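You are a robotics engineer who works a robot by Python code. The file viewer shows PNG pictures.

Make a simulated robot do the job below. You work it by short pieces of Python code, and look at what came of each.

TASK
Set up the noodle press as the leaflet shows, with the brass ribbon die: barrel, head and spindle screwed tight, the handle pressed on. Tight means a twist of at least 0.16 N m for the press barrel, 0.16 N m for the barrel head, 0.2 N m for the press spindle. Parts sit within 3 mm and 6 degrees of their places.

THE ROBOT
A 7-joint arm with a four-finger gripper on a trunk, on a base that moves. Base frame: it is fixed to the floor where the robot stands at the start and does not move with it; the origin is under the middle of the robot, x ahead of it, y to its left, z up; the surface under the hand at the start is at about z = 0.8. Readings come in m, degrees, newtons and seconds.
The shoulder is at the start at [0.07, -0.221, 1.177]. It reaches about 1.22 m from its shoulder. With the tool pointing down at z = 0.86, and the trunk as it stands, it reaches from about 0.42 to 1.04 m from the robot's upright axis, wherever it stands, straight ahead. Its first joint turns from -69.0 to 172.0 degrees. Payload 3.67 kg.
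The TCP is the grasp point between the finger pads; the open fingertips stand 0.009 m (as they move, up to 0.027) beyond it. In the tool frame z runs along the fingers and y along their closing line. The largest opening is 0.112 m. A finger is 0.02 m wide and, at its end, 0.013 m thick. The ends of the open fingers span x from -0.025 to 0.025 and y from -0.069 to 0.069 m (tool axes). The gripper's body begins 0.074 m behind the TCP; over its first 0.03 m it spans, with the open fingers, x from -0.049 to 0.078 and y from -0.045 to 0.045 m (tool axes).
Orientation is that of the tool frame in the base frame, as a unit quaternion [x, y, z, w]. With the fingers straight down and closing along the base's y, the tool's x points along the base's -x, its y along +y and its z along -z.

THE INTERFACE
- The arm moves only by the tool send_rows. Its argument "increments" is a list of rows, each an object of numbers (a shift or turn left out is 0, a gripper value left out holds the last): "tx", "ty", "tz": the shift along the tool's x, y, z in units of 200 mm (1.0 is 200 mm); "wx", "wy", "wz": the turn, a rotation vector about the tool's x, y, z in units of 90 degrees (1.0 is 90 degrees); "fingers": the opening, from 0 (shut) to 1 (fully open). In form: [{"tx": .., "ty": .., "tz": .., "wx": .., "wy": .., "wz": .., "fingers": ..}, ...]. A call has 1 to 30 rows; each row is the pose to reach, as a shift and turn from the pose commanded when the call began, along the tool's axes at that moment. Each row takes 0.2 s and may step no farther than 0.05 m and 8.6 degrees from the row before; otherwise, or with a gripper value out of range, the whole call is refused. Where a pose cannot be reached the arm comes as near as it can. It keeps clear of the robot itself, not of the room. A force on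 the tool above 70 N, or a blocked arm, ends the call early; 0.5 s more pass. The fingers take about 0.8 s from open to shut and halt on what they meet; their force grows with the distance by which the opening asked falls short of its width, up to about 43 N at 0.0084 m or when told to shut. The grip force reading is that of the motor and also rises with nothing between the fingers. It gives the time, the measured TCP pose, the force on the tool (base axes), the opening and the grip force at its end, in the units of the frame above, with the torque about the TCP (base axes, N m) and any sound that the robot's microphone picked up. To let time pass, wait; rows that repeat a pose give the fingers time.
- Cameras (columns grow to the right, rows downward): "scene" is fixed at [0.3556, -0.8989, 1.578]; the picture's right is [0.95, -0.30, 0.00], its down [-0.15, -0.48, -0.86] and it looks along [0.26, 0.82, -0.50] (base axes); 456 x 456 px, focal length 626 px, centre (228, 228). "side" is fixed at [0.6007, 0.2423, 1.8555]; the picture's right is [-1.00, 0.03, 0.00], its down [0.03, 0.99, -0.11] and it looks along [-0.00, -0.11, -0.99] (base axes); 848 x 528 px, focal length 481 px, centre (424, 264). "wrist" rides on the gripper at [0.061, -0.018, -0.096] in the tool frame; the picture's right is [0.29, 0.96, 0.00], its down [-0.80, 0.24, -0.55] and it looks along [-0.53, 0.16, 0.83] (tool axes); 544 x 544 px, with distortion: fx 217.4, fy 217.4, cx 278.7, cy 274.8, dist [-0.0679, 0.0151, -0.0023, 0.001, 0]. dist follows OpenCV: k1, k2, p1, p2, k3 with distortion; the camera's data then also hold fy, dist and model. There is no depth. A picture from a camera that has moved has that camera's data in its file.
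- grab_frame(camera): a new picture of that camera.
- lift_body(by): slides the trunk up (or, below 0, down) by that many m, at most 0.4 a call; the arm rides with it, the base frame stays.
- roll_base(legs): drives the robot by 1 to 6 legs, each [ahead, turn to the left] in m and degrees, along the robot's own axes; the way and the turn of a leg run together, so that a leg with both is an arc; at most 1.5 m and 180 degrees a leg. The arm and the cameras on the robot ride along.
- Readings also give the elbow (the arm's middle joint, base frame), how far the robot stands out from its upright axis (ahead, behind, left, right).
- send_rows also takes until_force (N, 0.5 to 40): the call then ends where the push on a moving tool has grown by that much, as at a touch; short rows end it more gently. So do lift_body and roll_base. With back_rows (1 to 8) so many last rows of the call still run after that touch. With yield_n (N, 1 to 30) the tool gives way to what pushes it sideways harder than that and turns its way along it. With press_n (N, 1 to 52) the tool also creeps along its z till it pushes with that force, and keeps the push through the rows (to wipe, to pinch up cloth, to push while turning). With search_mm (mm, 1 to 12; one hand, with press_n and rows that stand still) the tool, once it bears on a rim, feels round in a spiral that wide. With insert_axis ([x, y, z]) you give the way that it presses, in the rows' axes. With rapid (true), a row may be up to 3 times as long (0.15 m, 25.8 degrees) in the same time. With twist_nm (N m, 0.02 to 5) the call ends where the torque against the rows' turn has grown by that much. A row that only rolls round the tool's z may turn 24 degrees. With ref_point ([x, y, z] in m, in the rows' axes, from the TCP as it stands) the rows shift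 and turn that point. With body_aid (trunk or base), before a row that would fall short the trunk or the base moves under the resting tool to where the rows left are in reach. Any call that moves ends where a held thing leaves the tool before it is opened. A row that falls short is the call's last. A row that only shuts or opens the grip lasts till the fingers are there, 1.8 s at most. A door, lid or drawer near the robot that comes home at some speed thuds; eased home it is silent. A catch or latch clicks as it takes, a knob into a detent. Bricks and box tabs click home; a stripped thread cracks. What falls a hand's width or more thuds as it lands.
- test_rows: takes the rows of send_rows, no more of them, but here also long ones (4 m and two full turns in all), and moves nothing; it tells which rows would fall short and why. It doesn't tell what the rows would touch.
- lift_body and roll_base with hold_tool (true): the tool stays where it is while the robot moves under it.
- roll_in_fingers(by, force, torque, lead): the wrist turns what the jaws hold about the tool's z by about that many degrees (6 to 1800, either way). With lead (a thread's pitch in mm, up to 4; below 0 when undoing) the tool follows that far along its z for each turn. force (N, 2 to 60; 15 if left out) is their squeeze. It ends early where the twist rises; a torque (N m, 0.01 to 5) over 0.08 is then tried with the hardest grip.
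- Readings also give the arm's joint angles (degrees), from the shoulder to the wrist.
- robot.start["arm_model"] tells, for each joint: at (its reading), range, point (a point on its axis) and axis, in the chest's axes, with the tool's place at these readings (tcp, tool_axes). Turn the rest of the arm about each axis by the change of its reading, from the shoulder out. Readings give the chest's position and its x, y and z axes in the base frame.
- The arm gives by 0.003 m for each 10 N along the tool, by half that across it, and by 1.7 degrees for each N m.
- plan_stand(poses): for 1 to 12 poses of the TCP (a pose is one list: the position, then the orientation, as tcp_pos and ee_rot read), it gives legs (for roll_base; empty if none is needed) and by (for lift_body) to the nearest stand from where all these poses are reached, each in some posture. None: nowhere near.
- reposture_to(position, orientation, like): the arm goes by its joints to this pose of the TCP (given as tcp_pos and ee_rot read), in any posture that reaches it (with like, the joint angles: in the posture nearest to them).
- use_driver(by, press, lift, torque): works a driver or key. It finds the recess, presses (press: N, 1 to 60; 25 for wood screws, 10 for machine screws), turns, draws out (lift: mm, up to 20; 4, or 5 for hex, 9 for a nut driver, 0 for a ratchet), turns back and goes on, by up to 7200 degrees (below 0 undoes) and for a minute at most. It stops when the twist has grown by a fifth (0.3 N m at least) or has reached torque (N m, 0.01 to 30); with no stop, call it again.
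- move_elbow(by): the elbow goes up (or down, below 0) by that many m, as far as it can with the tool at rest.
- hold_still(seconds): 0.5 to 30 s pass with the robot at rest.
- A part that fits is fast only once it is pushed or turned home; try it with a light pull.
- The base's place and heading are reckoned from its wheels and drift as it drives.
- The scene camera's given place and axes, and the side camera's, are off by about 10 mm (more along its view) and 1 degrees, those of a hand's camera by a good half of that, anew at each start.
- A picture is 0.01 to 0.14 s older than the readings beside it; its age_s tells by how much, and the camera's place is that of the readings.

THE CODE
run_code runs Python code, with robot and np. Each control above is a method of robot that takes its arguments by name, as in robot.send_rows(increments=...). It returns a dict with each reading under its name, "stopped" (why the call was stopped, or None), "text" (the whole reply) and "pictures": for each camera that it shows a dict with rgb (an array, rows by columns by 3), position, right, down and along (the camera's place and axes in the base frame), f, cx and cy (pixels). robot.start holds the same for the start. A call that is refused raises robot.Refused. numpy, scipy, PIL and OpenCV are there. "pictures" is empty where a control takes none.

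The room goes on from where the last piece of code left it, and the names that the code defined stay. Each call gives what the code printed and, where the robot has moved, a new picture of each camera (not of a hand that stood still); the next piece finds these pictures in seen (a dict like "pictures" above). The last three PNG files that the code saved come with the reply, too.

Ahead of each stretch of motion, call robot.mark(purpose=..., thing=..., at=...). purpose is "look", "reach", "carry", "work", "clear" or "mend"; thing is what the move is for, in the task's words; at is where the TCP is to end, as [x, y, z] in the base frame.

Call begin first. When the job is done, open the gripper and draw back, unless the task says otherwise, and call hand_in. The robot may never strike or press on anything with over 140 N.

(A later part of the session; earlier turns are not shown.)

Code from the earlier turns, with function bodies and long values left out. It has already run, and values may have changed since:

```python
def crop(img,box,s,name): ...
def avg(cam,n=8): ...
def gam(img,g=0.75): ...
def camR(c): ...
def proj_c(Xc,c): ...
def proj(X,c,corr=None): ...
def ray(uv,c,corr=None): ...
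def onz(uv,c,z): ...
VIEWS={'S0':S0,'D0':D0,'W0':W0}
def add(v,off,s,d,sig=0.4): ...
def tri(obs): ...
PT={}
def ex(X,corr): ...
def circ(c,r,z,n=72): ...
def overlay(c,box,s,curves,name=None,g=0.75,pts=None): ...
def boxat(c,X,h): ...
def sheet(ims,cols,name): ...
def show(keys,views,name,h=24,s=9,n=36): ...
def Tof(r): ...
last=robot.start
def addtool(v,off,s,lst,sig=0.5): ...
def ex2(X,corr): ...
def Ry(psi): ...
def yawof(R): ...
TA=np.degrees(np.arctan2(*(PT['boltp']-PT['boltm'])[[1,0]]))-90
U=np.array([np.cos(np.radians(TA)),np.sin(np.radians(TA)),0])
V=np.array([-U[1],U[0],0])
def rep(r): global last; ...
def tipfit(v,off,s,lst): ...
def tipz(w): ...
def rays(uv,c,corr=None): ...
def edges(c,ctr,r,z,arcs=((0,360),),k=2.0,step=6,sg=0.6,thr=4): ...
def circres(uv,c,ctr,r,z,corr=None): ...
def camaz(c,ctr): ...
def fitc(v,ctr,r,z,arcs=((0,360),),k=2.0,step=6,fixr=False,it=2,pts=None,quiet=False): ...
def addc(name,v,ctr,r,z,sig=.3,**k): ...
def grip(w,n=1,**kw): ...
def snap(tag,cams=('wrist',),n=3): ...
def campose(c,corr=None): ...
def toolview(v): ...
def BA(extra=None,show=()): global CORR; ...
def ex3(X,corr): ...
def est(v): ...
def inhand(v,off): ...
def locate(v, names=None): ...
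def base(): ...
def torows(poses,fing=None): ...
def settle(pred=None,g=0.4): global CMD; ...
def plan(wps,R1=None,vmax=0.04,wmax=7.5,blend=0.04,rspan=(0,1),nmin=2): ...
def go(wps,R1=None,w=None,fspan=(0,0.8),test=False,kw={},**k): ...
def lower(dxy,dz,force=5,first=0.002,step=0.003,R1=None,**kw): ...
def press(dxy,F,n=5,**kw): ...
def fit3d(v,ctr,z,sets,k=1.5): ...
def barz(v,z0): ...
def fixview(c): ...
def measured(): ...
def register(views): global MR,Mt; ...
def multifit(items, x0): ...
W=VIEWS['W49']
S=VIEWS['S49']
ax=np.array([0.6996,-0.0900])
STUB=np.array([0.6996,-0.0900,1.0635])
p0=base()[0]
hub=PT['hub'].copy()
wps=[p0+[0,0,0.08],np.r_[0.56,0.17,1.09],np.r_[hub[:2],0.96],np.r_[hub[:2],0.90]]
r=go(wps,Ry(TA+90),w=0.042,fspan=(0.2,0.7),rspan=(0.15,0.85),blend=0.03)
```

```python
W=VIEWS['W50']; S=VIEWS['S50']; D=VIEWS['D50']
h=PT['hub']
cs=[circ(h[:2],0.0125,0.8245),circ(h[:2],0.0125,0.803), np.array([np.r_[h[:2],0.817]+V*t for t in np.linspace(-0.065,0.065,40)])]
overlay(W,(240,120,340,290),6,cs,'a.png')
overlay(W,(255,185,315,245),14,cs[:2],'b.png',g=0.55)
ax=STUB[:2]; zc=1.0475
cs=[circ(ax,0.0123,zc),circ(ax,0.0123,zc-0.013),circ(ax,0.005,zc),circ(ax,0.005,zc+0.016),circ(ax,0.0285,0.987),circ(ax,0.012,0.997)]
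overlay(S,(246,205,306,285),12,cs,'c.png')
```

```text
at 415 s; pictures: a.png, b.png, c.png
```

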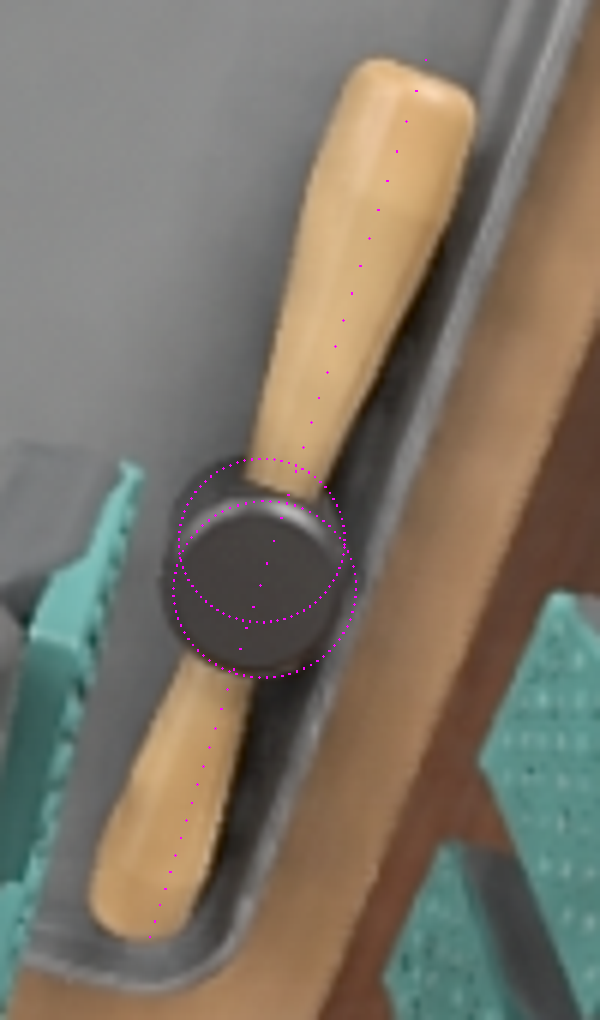

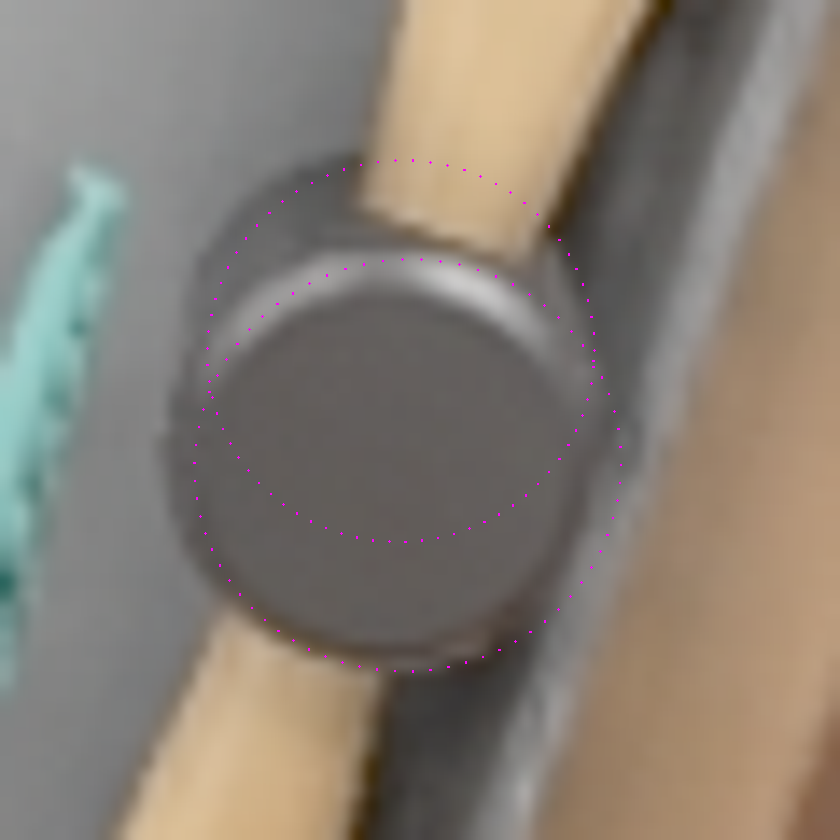

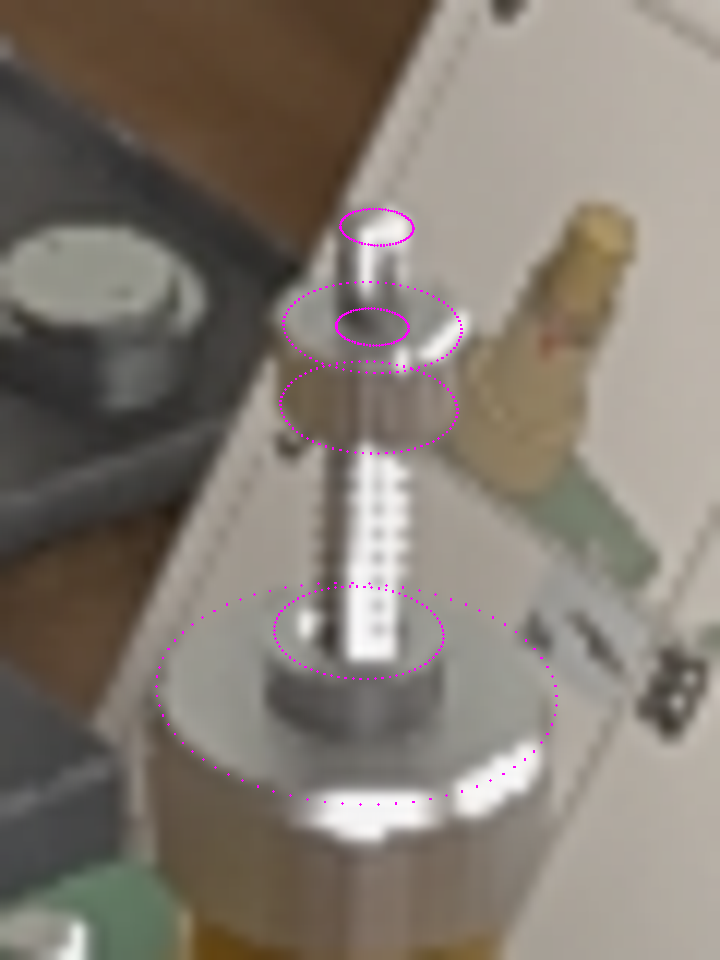

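```python
hc=onz(np.array([255+390/14,185+463/14]),W,0.8245); print(hc, (hc-h)@U,(hc-h)@V)
hc=np.ravel(hc)
e1=np.ravel(onz(np.array([240+420/6,120+72/6]),W,0.817)); e2=np.ravel(onz(np.array([240+138/6,120+925/6]),W,0.817))
print(e1,e2,np.degrees(np.arctan2(*(e2-e1)[[1,0]]))-90,np.linalg.norm(e2-e1),(e1+e2)/2)
# rim: highlight line in wrist view, and in the scene/side views taken before
for z in (0.810,0.812,0.815,0.818):
    a=[np.ravel(onz(np.array([255+x/14,185+y/14]),W,z))@U-hc@U for x,y in ((800,30),(690,290),(520,780))]
    b=[np.ravel(onz(np.array([70+x/12,200+y/12]),VIEWS['S49'],z))@U-hc@U for x,y in ((300,455),(420,565),(605,785))]
    c=[np.ravel(onz(np.array([460+x/10,335+y/10]),VIEWS['D49'],z))@U-hc@U for x,y in ((340,160),(425,395),(515,660))]
    print(z,np.round(np.array(a)*1e3,1),np.round(np.array(b)*1e3,1),np.round(np.array(c)*1e3,1))
cs=[circ(hc[:2],0.013,0.8225),circ(hc[:2],0.011,0.8245),circ(hc[:2],0.013,0.803)]
overlay(W,(255,185,315,245),14,cs,'b.png',g=0.55)
overlay(VIEWS['S49'],(80,215,125,255),18,cs,'c.png',g=0.55)
```

```text
[0.44665455 0.38995407 0.8245    ] 0.001174183820271898 -0.00027764019420077493
[0.46374992 0.32894259 0.817     ] [0.42996681 0.45122576 0.817     ] 15.443850836425426 0.12686399149871702 [0.44685836 0.39008418 0.817     ]
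0.81 [-17.2 -16.2 -16.5] [-15.4 -12.7 -16.1] [-15.  -16.4 -16.8]
0.812 [-16.8 -15.8 -16.1] [-16.5 -13.9 -17.3] [-14.8 -16.2 -16.5]
0.815 [-16.2 -15.3 -15.6] [-18.2 -15.6 -19. ] [-14.4 -15.8 -16.2]
0.818 [-15.6 -14.7 -15. ] [-20.  -17.3 -20.7] [-14.1 -15.5 -15.8]
at 415 s; pictures: b.png, c.png
```

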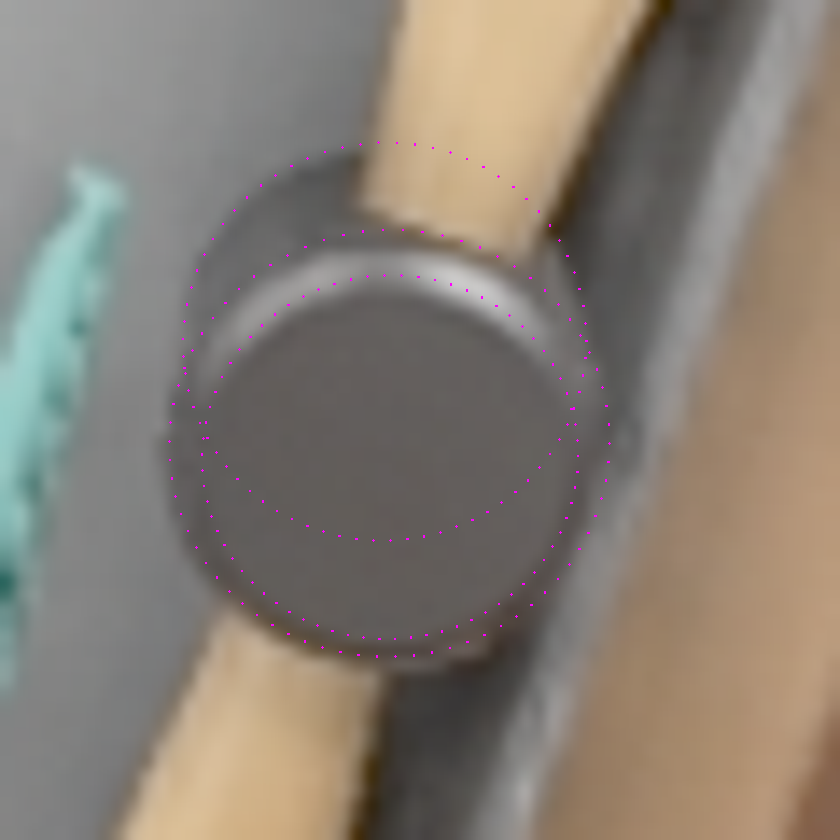

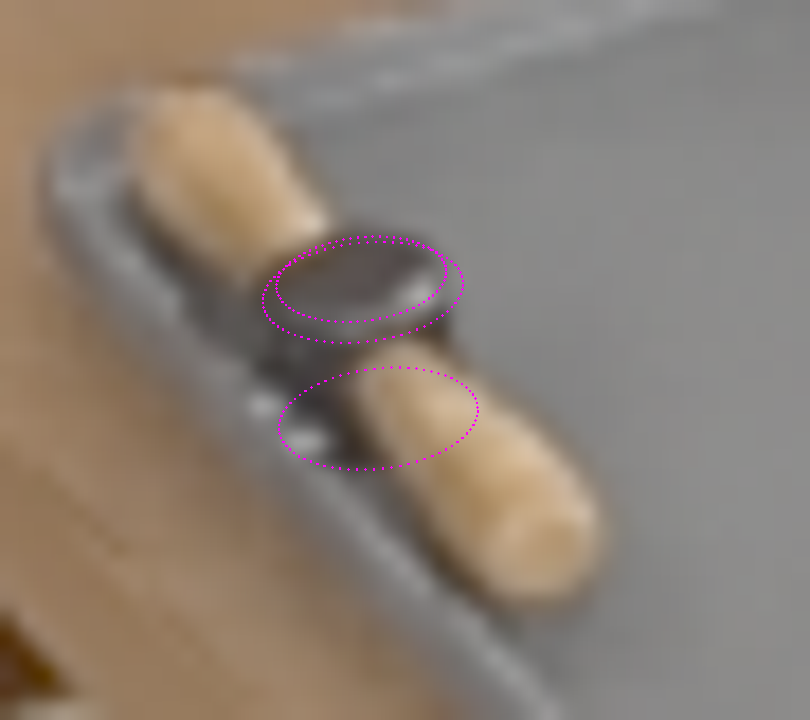

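```python
hubc=np.array([0.4467,0.3902])
r=go([np.r_[hubc,0.875],np.r_[hubc,0.8432]],Ry(15.5+90),kw=dict(until_force=3))
snap(51,cams=('wrist','scene'))
W=VIEWS['W51']
cs=[circ(hubc,0.013,0.8235),circ(hubc,0.011,0.8255),circ(hubc,0.013,0.803)]
overlay(W,(220,170,360,310),6,cs,'a.png',g=0.6)
overlay(VIEWS['S51'],(75,200,135,260),14,cs,'b.png',g=0.6)
```

```text
t 417.7 tcp [0.4492, 0.3875, 0.8434] yaw 105.1 tilt [-0.07 -0.09] F [0.4, -0.4, 0.6] T [0.0, -0.02, 0.03] w 0.0417 gf 0.0 stopped None J [125.9, -15.8, 43.5, 105.0, -50.5, -35.0, -3.6]
  | joints allow a turn about the tool's z of: [20.0, -180.0]
  track err mm [0.1 0.5 0.1] deg [-0.17  0.04 -0.07]
cam-derived tcp [0.4468 0.3907 0.8433] minus read [ 0.4  0.2 -0.1]
at 418 s; pictures: scene, wrist, side, a.png, b.png
```

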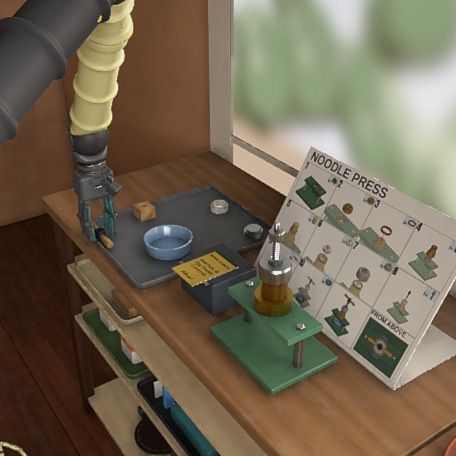

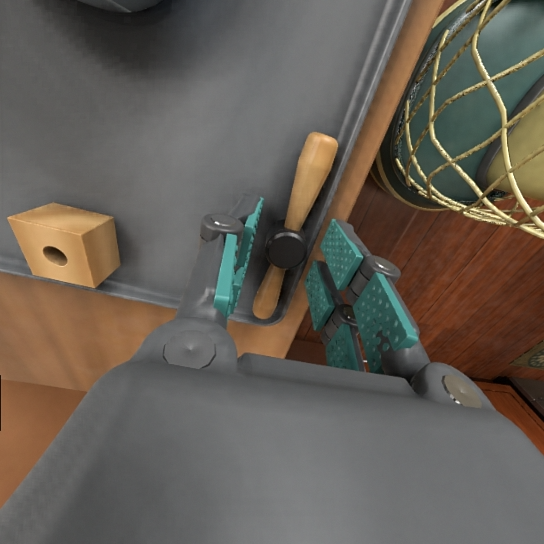

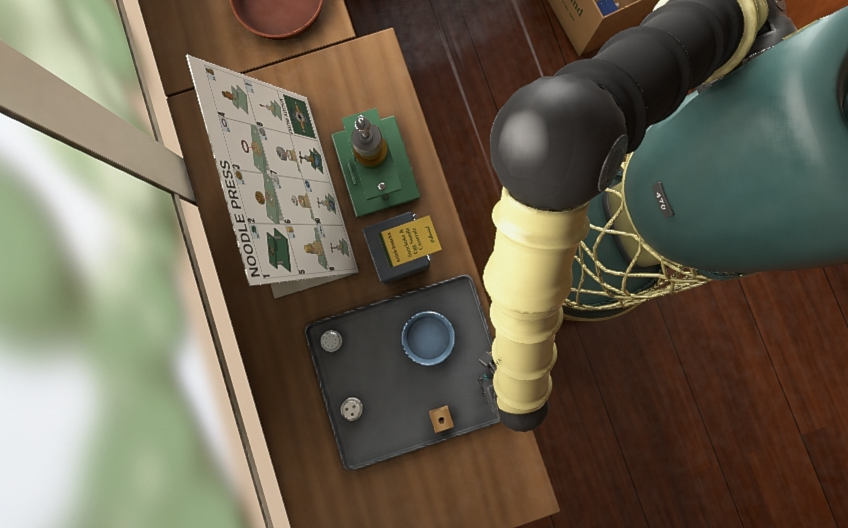

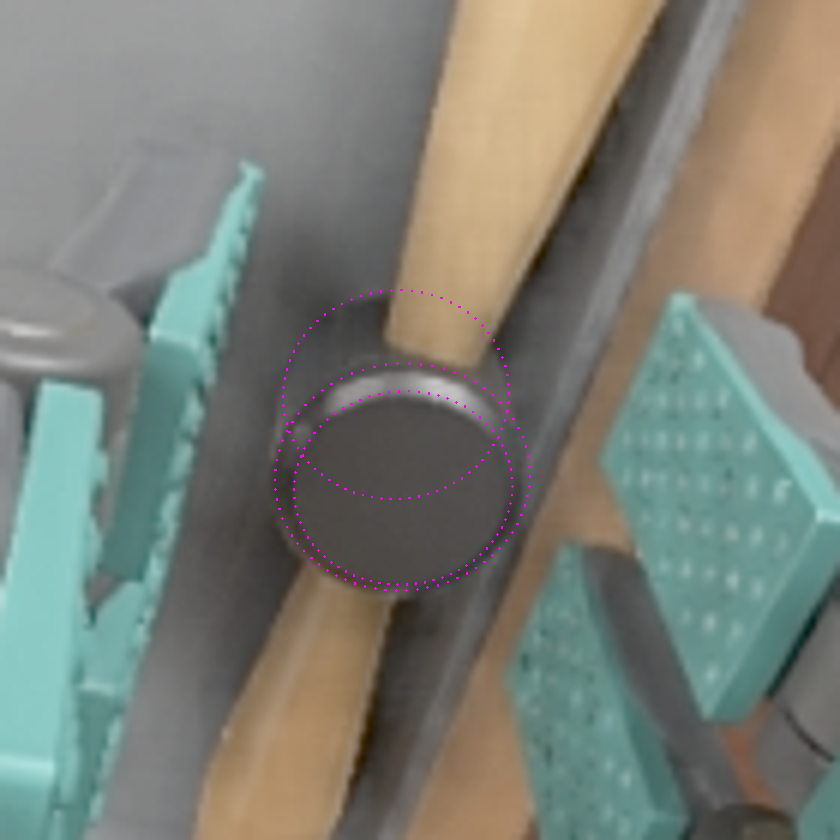

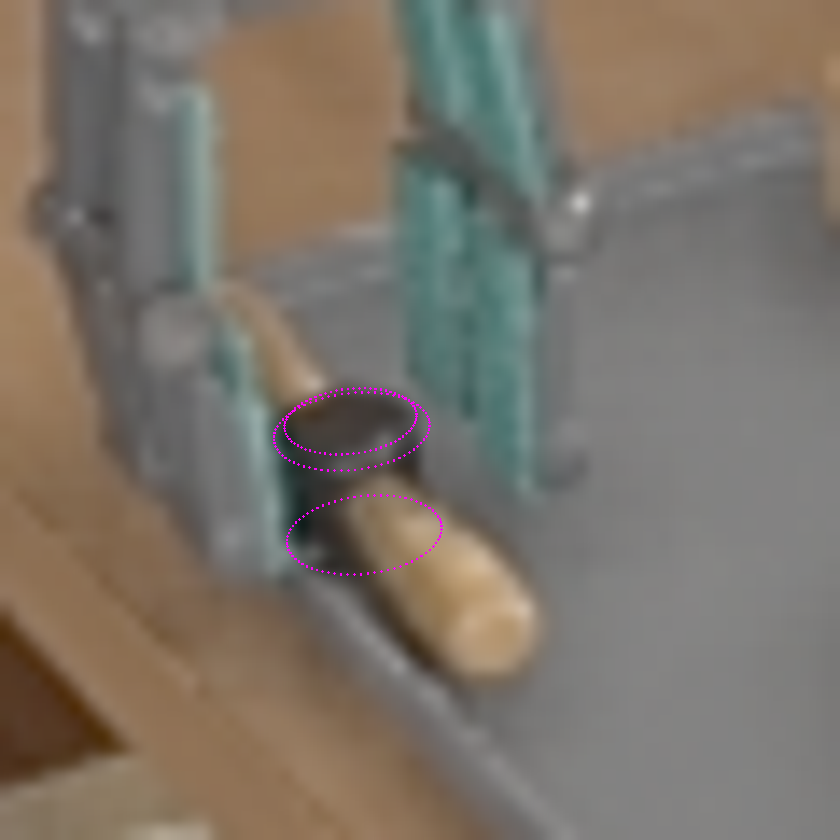

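```python
r=grip(0.012)
snap(52,cams=('wrist','scene'))
W=VIEWS['W52']
overlay(W,(220,120,360,330),5,cs,'a.png',g=0.6)
overlay(VIEWS['S52'],(75,200,135,260),14,cs,'b.png',g=0.6)
```

```text
t 418.2 tcp [0.448, 0.388, 0.8423] yaw 105.1 tilt [-0.07 -0.09] F [-0.3, 0.2, -0.1] T [0.03, 0.02, -0.02] w 0.0235 gf 42.6 stopped None J [125.8, -15.8, 43.6, 105.0, -50.5, -35.0, -3.6]
  | mean force: [-0.18, -0.08, 0.28] | joints allow a turn about the tool's z of: [20.0, -180.0]
cam-derived tcp [0.4452 0.3903 0.8431] minus read [ 0.1 -0.7  0.8]
at 418 s; pictures: scene, wrist, side, a.png, b.png
```

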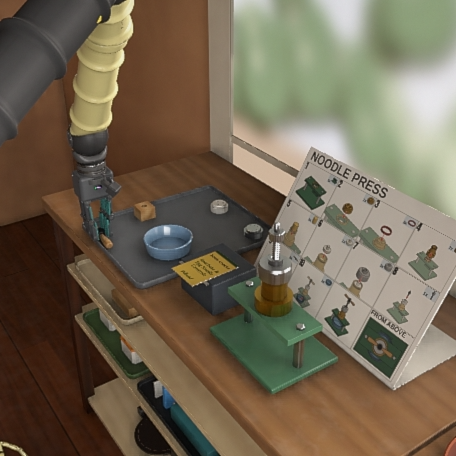

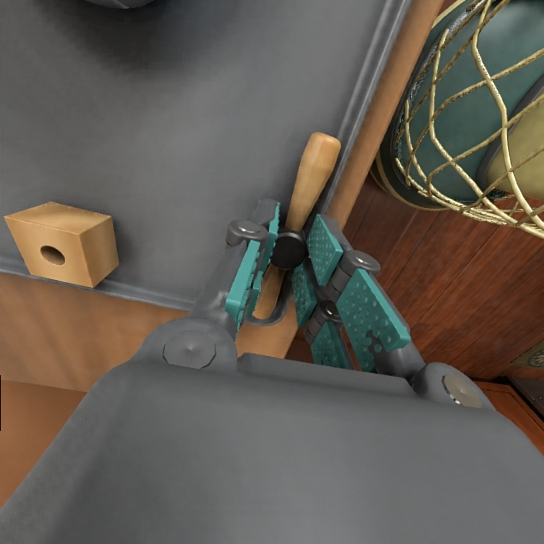

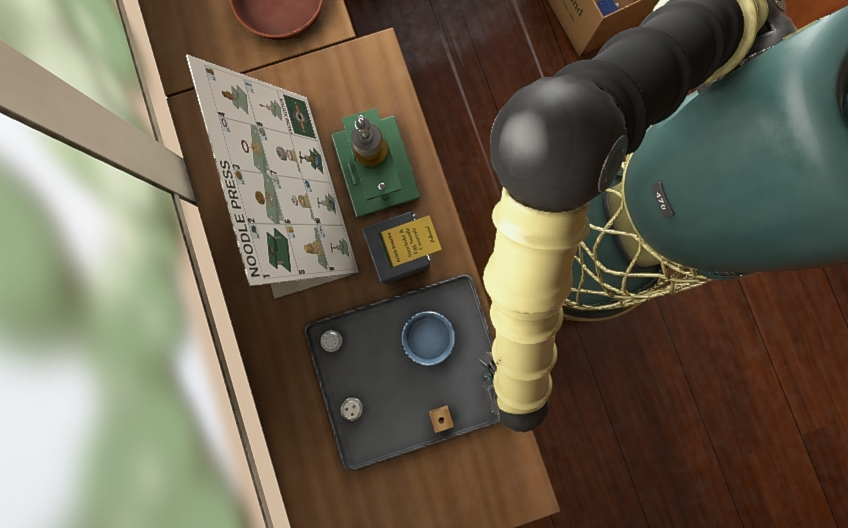

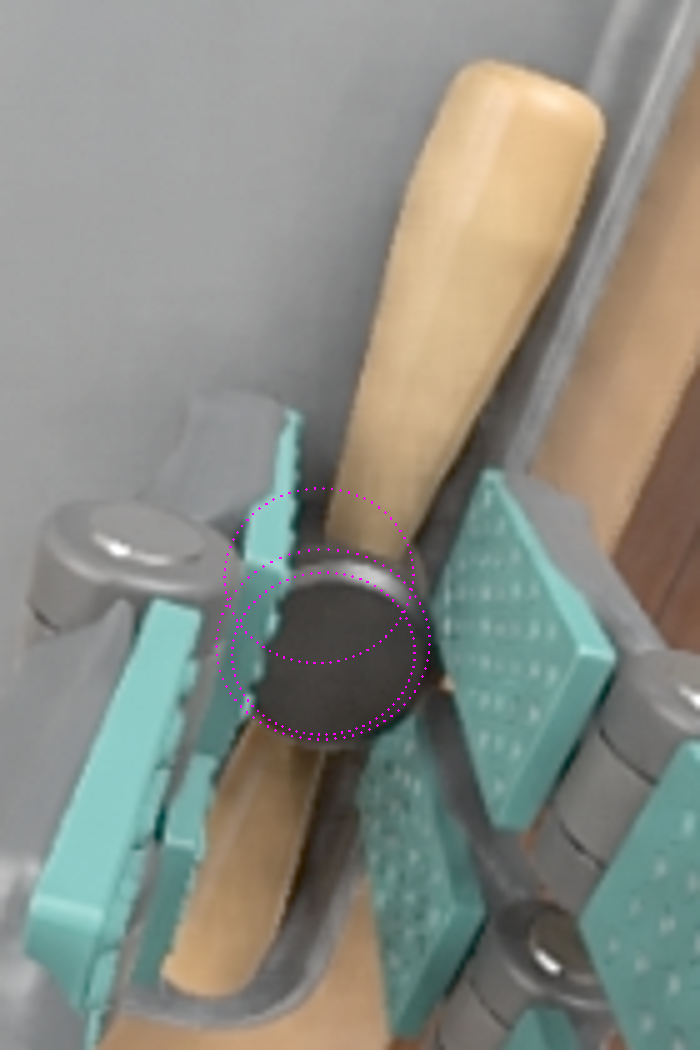

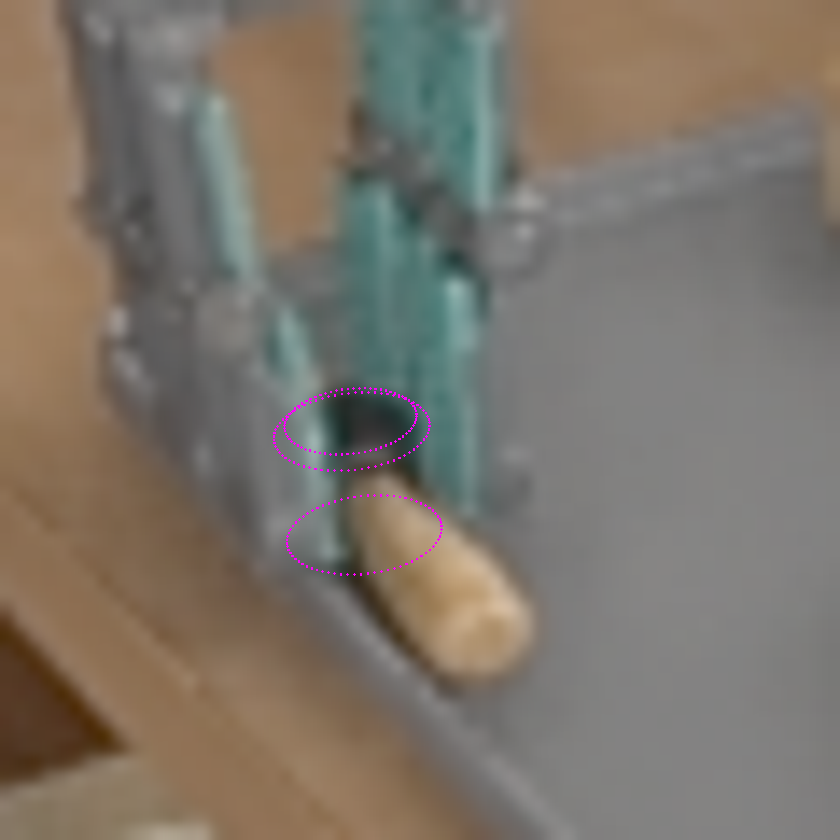

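```python
robot.mark(purpose="carry", thing="handle", at=[0.6996,-0.095,1.1035])
p0=base()[0]
wps=[p0+[0,0,0.09],np.r_[0.56,0.18,1.13],np.r_[STUB[:2],1.155],np.r_[STUB[:2],1.12]]
go(wps,Ry(TA+90),test=True)
r=go(wps,Ry(TA+90),blend=0.04)
snap(53,cams=('wrist','scene','side'))
```

```text
every row is in reach
t 423.5 tcp [0.6981, -0.0946, 1.1187] yaw 106.1 tilt [-0.02  0.16] F [0.7, 0.7, -0.2] T [0.0, -0.01, 0.0] w 0.0235 gf 42.7 stopped None J [151.4, 46.1, 30.2, 115.7, -57.1, -69.5, -46.5]
  | joints allow a turn about the tool's z of: [290.0, -130.0]
  track err mm [-0.9  0.6 -0.7] deg [0.01 0.05 0.04]
cam-derived tcp [ 0.6987 -0.0894  1.1193] minus read [-1.  -0.2  0.6]
at 424 s; pictures: scene, wrist, side
```

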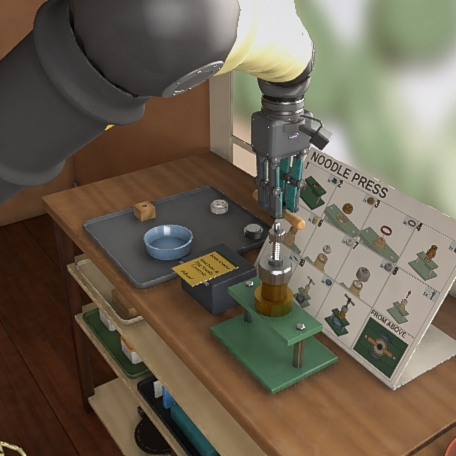

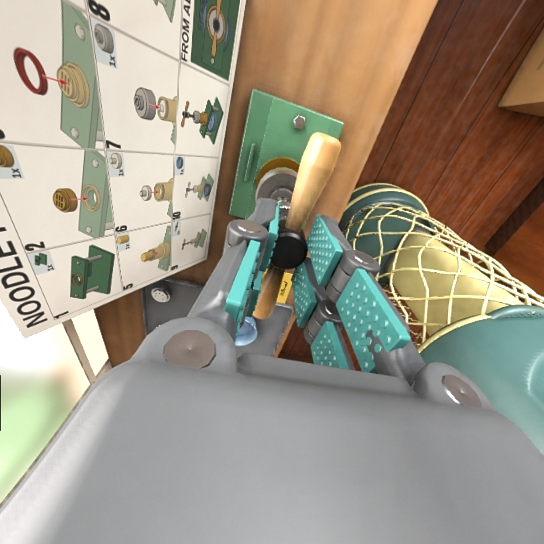

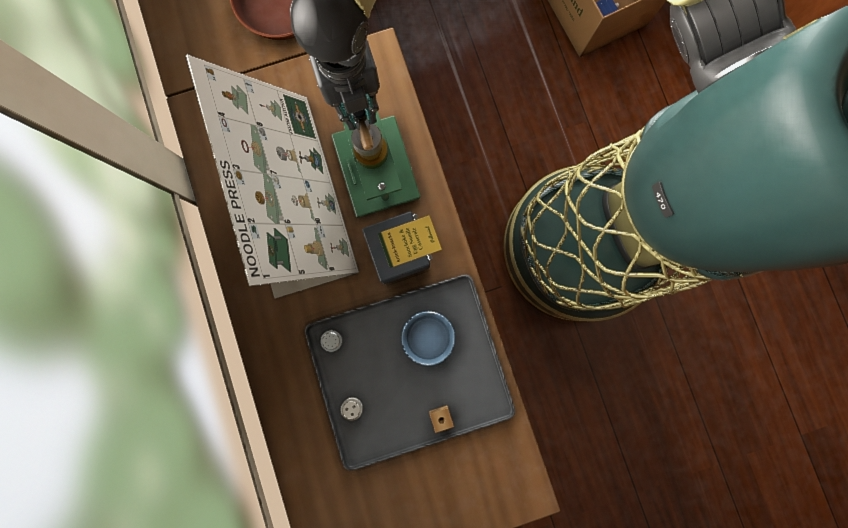

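```python
W=VIEWS['W53']; S=VIEWS['S53']
print(last['elbow'])
ax=STUB[:2]; zc=1.0475
cs=[circ(ax,0.0123,zc),circ(ax,0.0123,zc-0.013),circ(ax,0.005,zc+0.016),circ(ax,0.0285,0.987),circ(ax,0.012,0.997)]
names=['br_mm','br_mp','br_pm','br_pp','ba_mm','ba_mp','ba_pm','ba_pp','boltm','boltp']
overlay(W,(220,80,355,240),6,cs,'a.png',pts=[PT[n] for n in names],g=0.8)
T=toolview('W53')
print(T.keys() if isinstance(T,dict) else T)
Tv=VIEWS['TW53']
ht=-0.0168
cs2=[circ([0,0],0.011,ht),circ([0,0],0.013,ht-0.002),circ([0,0],0.013,-0.040)]
overlay(Tv,(260,215,320,280),13,cs2,'b.png',g=0.5)
p,R=measured()
cs3=[circ(p[:2],0.013,p[2]-0.040),circ(p[:2],0.013,p[2]-0.019)]
overlay(S,(246,180,316,260),12,cs+cs3,'c.png')
```

```text
[0.4396, -0.4729, 1.4928]
TW53
at 424 s; pictures: a.png, b.png, c.png
```

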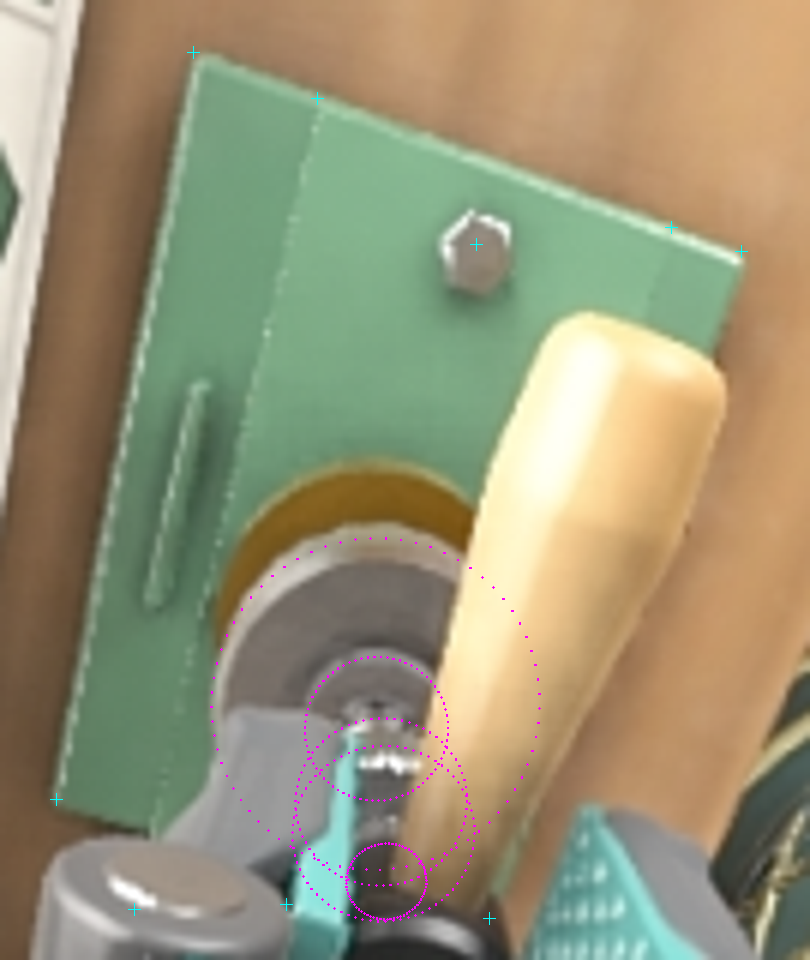

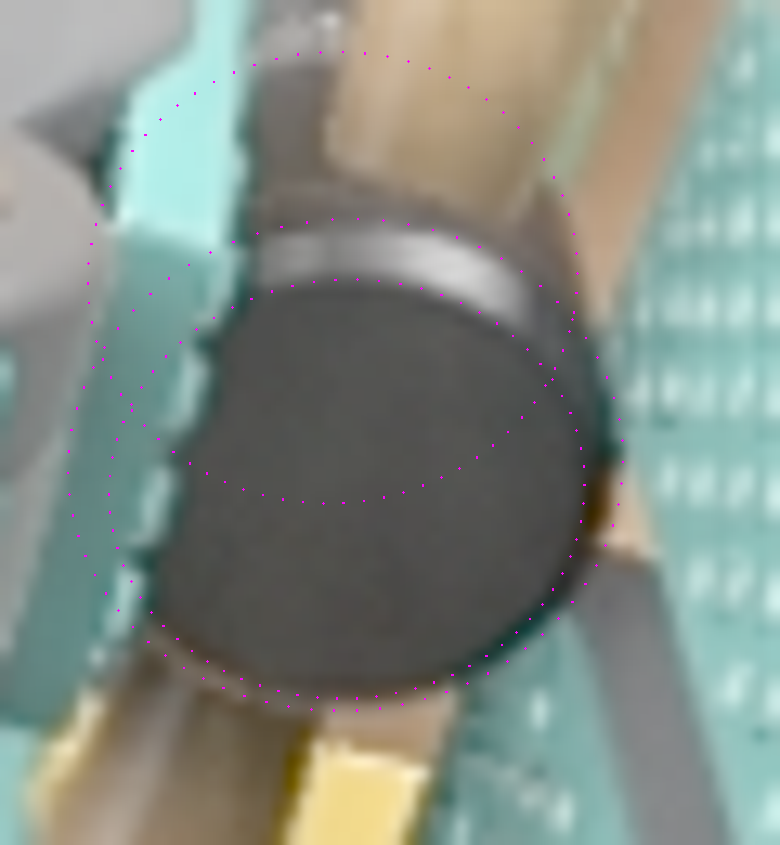

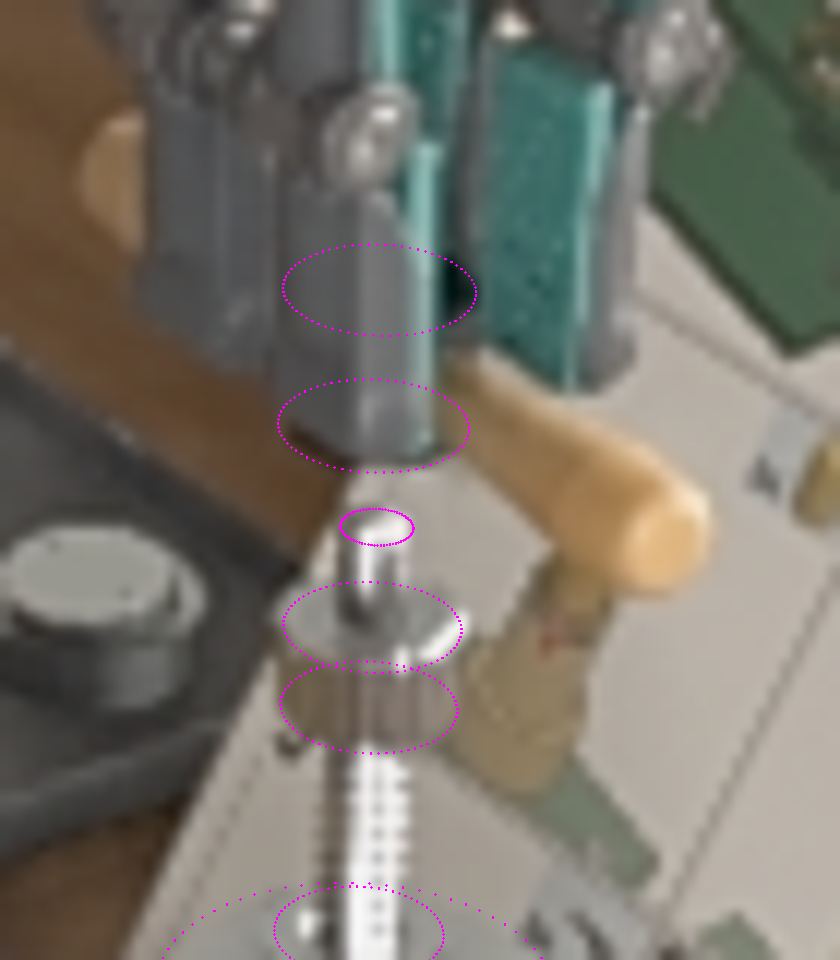

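```python
add('W53',(220,80),6,{'ba_pm':(198,55),'br_pm':(322,103),'ba_mm':(743,260),'boltm':(476,251),'ba_pp':(58,803)},0.4)
print(locate('W53'))
def stubc(ax): 
    return [circ(ax,0.0123,1.0475),circ(ax,0.0123,1.0345),circ(ax,0.0068,0.997),circ(ax,0.012,0.997),circ(ax,0.0265,0.987)]
overlay(VIEWS['W53'],(252,162,312,232),14,stubc(STUB[:2]),'a.png',g=0.8)
overlay(VIEWS['W49'],(245,180,325,275),10,stubc(STUB[:2]),'b.png',g=0.8)
```

```text
W53 nuis [ 0.5 -0.3 -0.1] [-0.04 -0.08  0.09] est [ 0.6992 -0.0897  1.1193] res 1.3
None
at 424 s; pictures: a.png, b.png
```

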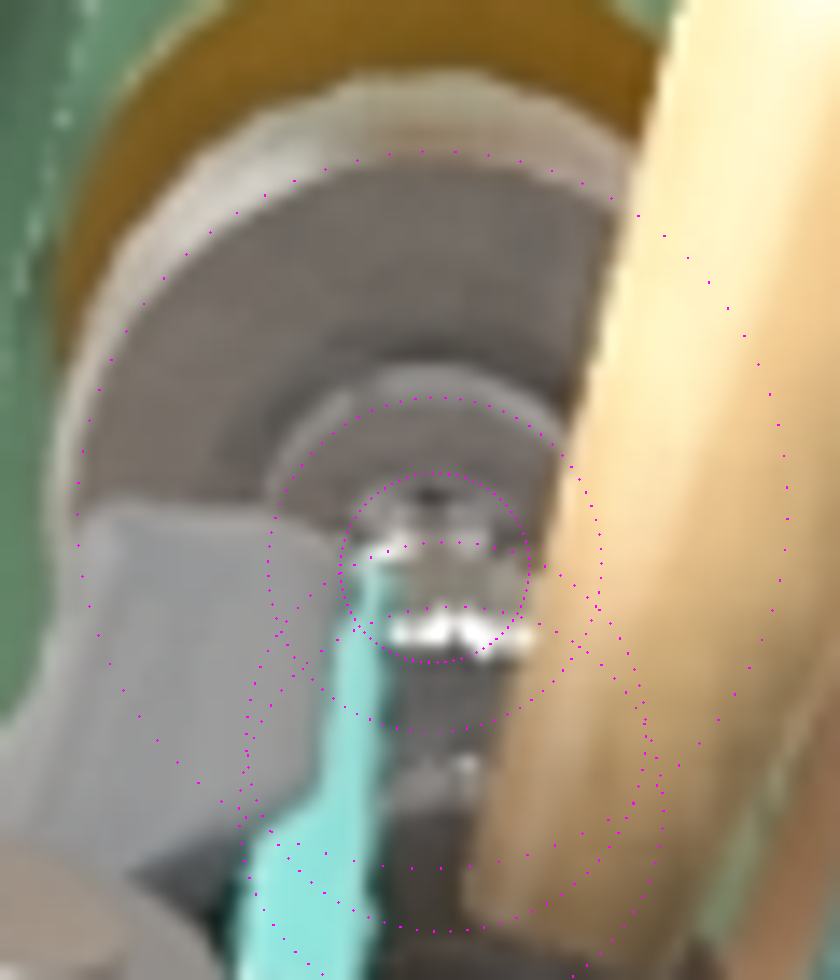

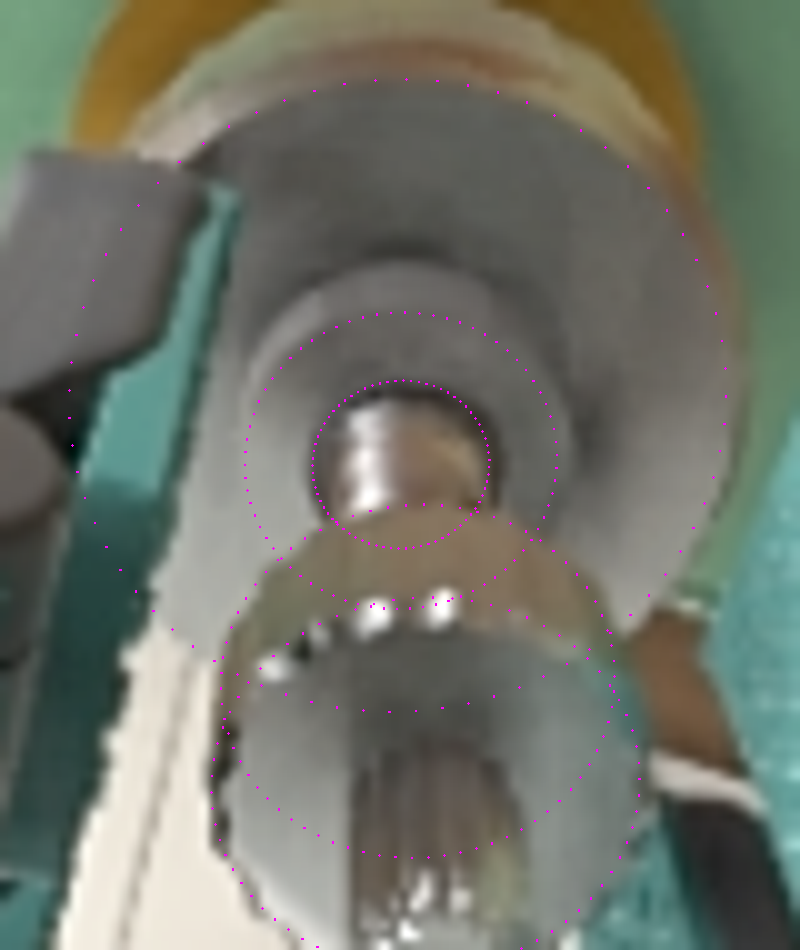

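```python
Tv=VIEWS['TW53']
# silhouette mid points across the near arm, and the far arm's end
pa=[np.ravel(onz(np.array([220+x/6,80+y/6]),Tv,-0.0258)) for x,y in ((515,400),(712,465),(470,540),(665,590))]
print(np.round(pa,4))
m=(pa[0]+pa[1])/2; m2=(pa[2]+pa[3])/2
print(m,m2,np.degrees(np.arctan2(m[1],m[0])),np.degrees(np.arctan2(m2[1],m2[0])))
print(np.round(base()[0],4), np.round(measured()[0],4), np.degrees(np.arctan2(-base()[1][1,0],-base()[1][0,0])))
line=np.array([[t,0,-0.0258] for t in np.linspace(-0.065,0.065,60)])
line2=np.array([[0,t,-0.0258] for t in np.linspace(-0.065,0.065,60)])
overlay(Tv,(230,120,360,330),5,[line,line2],'a.png',g=1.2)
```

```text
[[-0.0561 -0.0072 -0.0258]
 [-0.0564  0.0106 -0.0258]
 [-0.0447 -0.0073 -0.0258]
 [-0.0458  0.0108 -0.0258]]
[-0.05623024  0.00169078 -0.0258    ] [-0.04524343  0.00175155 -0.0258    ] 178.27769465133255 177.7829618028613
[ 0.6992 -0.0898  1.1197] [ 0.6987 -0.0894  1.1193] 106.49905590687747
at 424 s; pictures: a.png
```

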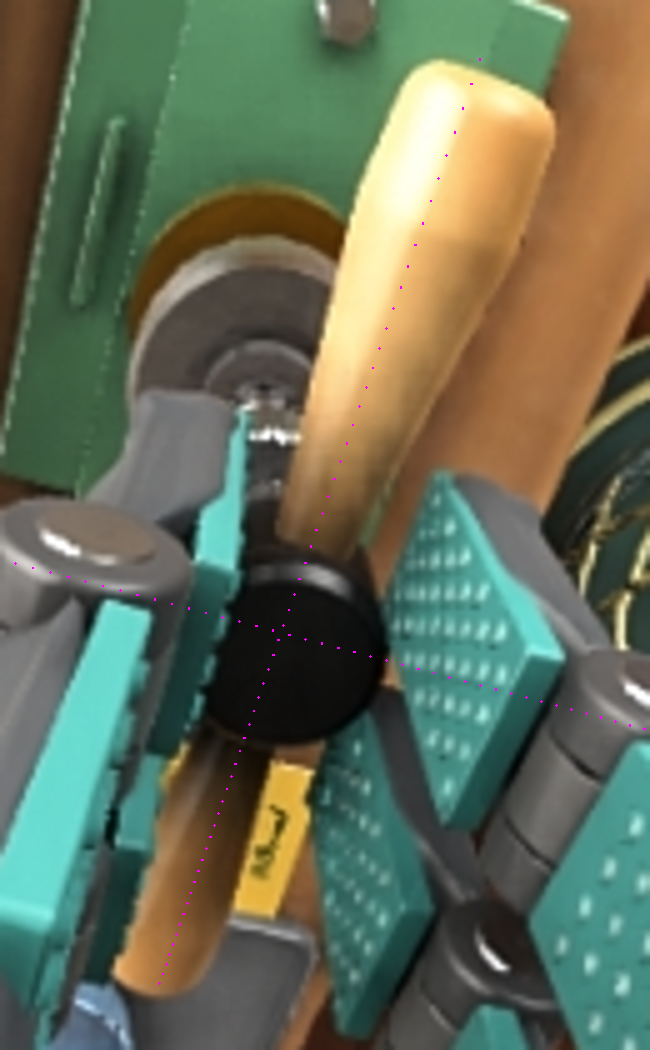

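```python
robot.mark(purpose="work", thing="handle", at=[0.6995,-0.095,1.087])
r=lower(np.array([0.0002,0.0002]),0.034,force=8,R1=Ry(TA+91.2))
print(r['text'])
snap(54,cams=('wrist','scene'))
S=VIEWS['S54']; p,R=measured()
ax=STUB[:2]
cs=[circ(ax,0.0123,zc),circ(ax,0.0123,zc-0.013),circ(ax,0.005,zc+0.016)]
overlay(S,(246,190,316,260),12,cs+[circ(p[:2],0.013,p[2]-0.040)],'c.png')
overlay(VIEWS[toolview('W54')],(260,215,320,280),13,cs2,'b.png',g=0.5)
```

```text
t 426.7 tcp [0.6982, -0.0949, 1.0874] yaw 107.0 tilt [-0.09  0.07] F [-1.5, 1.1, 1.5] T [-0.05, -0.03, -0.03] w 0.0235 gf 42.7 stopped stopped in row 12: the force on the tool changed by as much as was asked; the commanded pose now lies on the row's line, as far along as the tool got J [149.4, 46.2, 29.5, 116.7, -59.2, -67.0, -46.4]
  | joints allow a turn about the tool's z of: [290.0, -130.0] | heard: snap | stopped in row 12: the force on the tool changed by as much as was asked; the commanded pose now lies on the row's line, as far along as the tool got
t: 426.7
tcp_pos: [0.6982, -0.0949, 1.0874]
ee_rot: [0.804, -0.595, -0.001, 0.0]
contact_force: [-1.5, 1.1, 1.5]
torque: [-0.05, -0.03, -0.03]
grip_width: 0.0235
grip_force: 42.7
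joint angles: [149.4, 46.2, 29.5, 116.7, -59.2, -67.0, -46.4]
elbow: [0.4508, -0.4728, 1.4795]
joints allow a turn about the tool's z of: [290.0, -130.0]
trunk travel left (down, up): [-0.624, 0.216]
robot x, y, heading: [-0.0006, -0.0003, 17.7]
stands out: [0.702, 0.28, 0.3, 0.684]
chest position: [-0.001, -0.0004, 1.1757]
chest axes: [[0.9532, 0.3025, 0.0], [-0.3025, 0.9532, 0.0003], [0.0001, -0.0003, 1.0]]
heard: snap
stopped in row 12: the force on the tool changed by as much as was asked; the commanded pose now lies on the row's line, as far along as the tool got
cam-derived tcp [ 0.6993 -0.0885  1.0879] minus read [-0.5  1.   0.5]
at 427 s; pictures: scene, wrist, side, c.png, b.png
```

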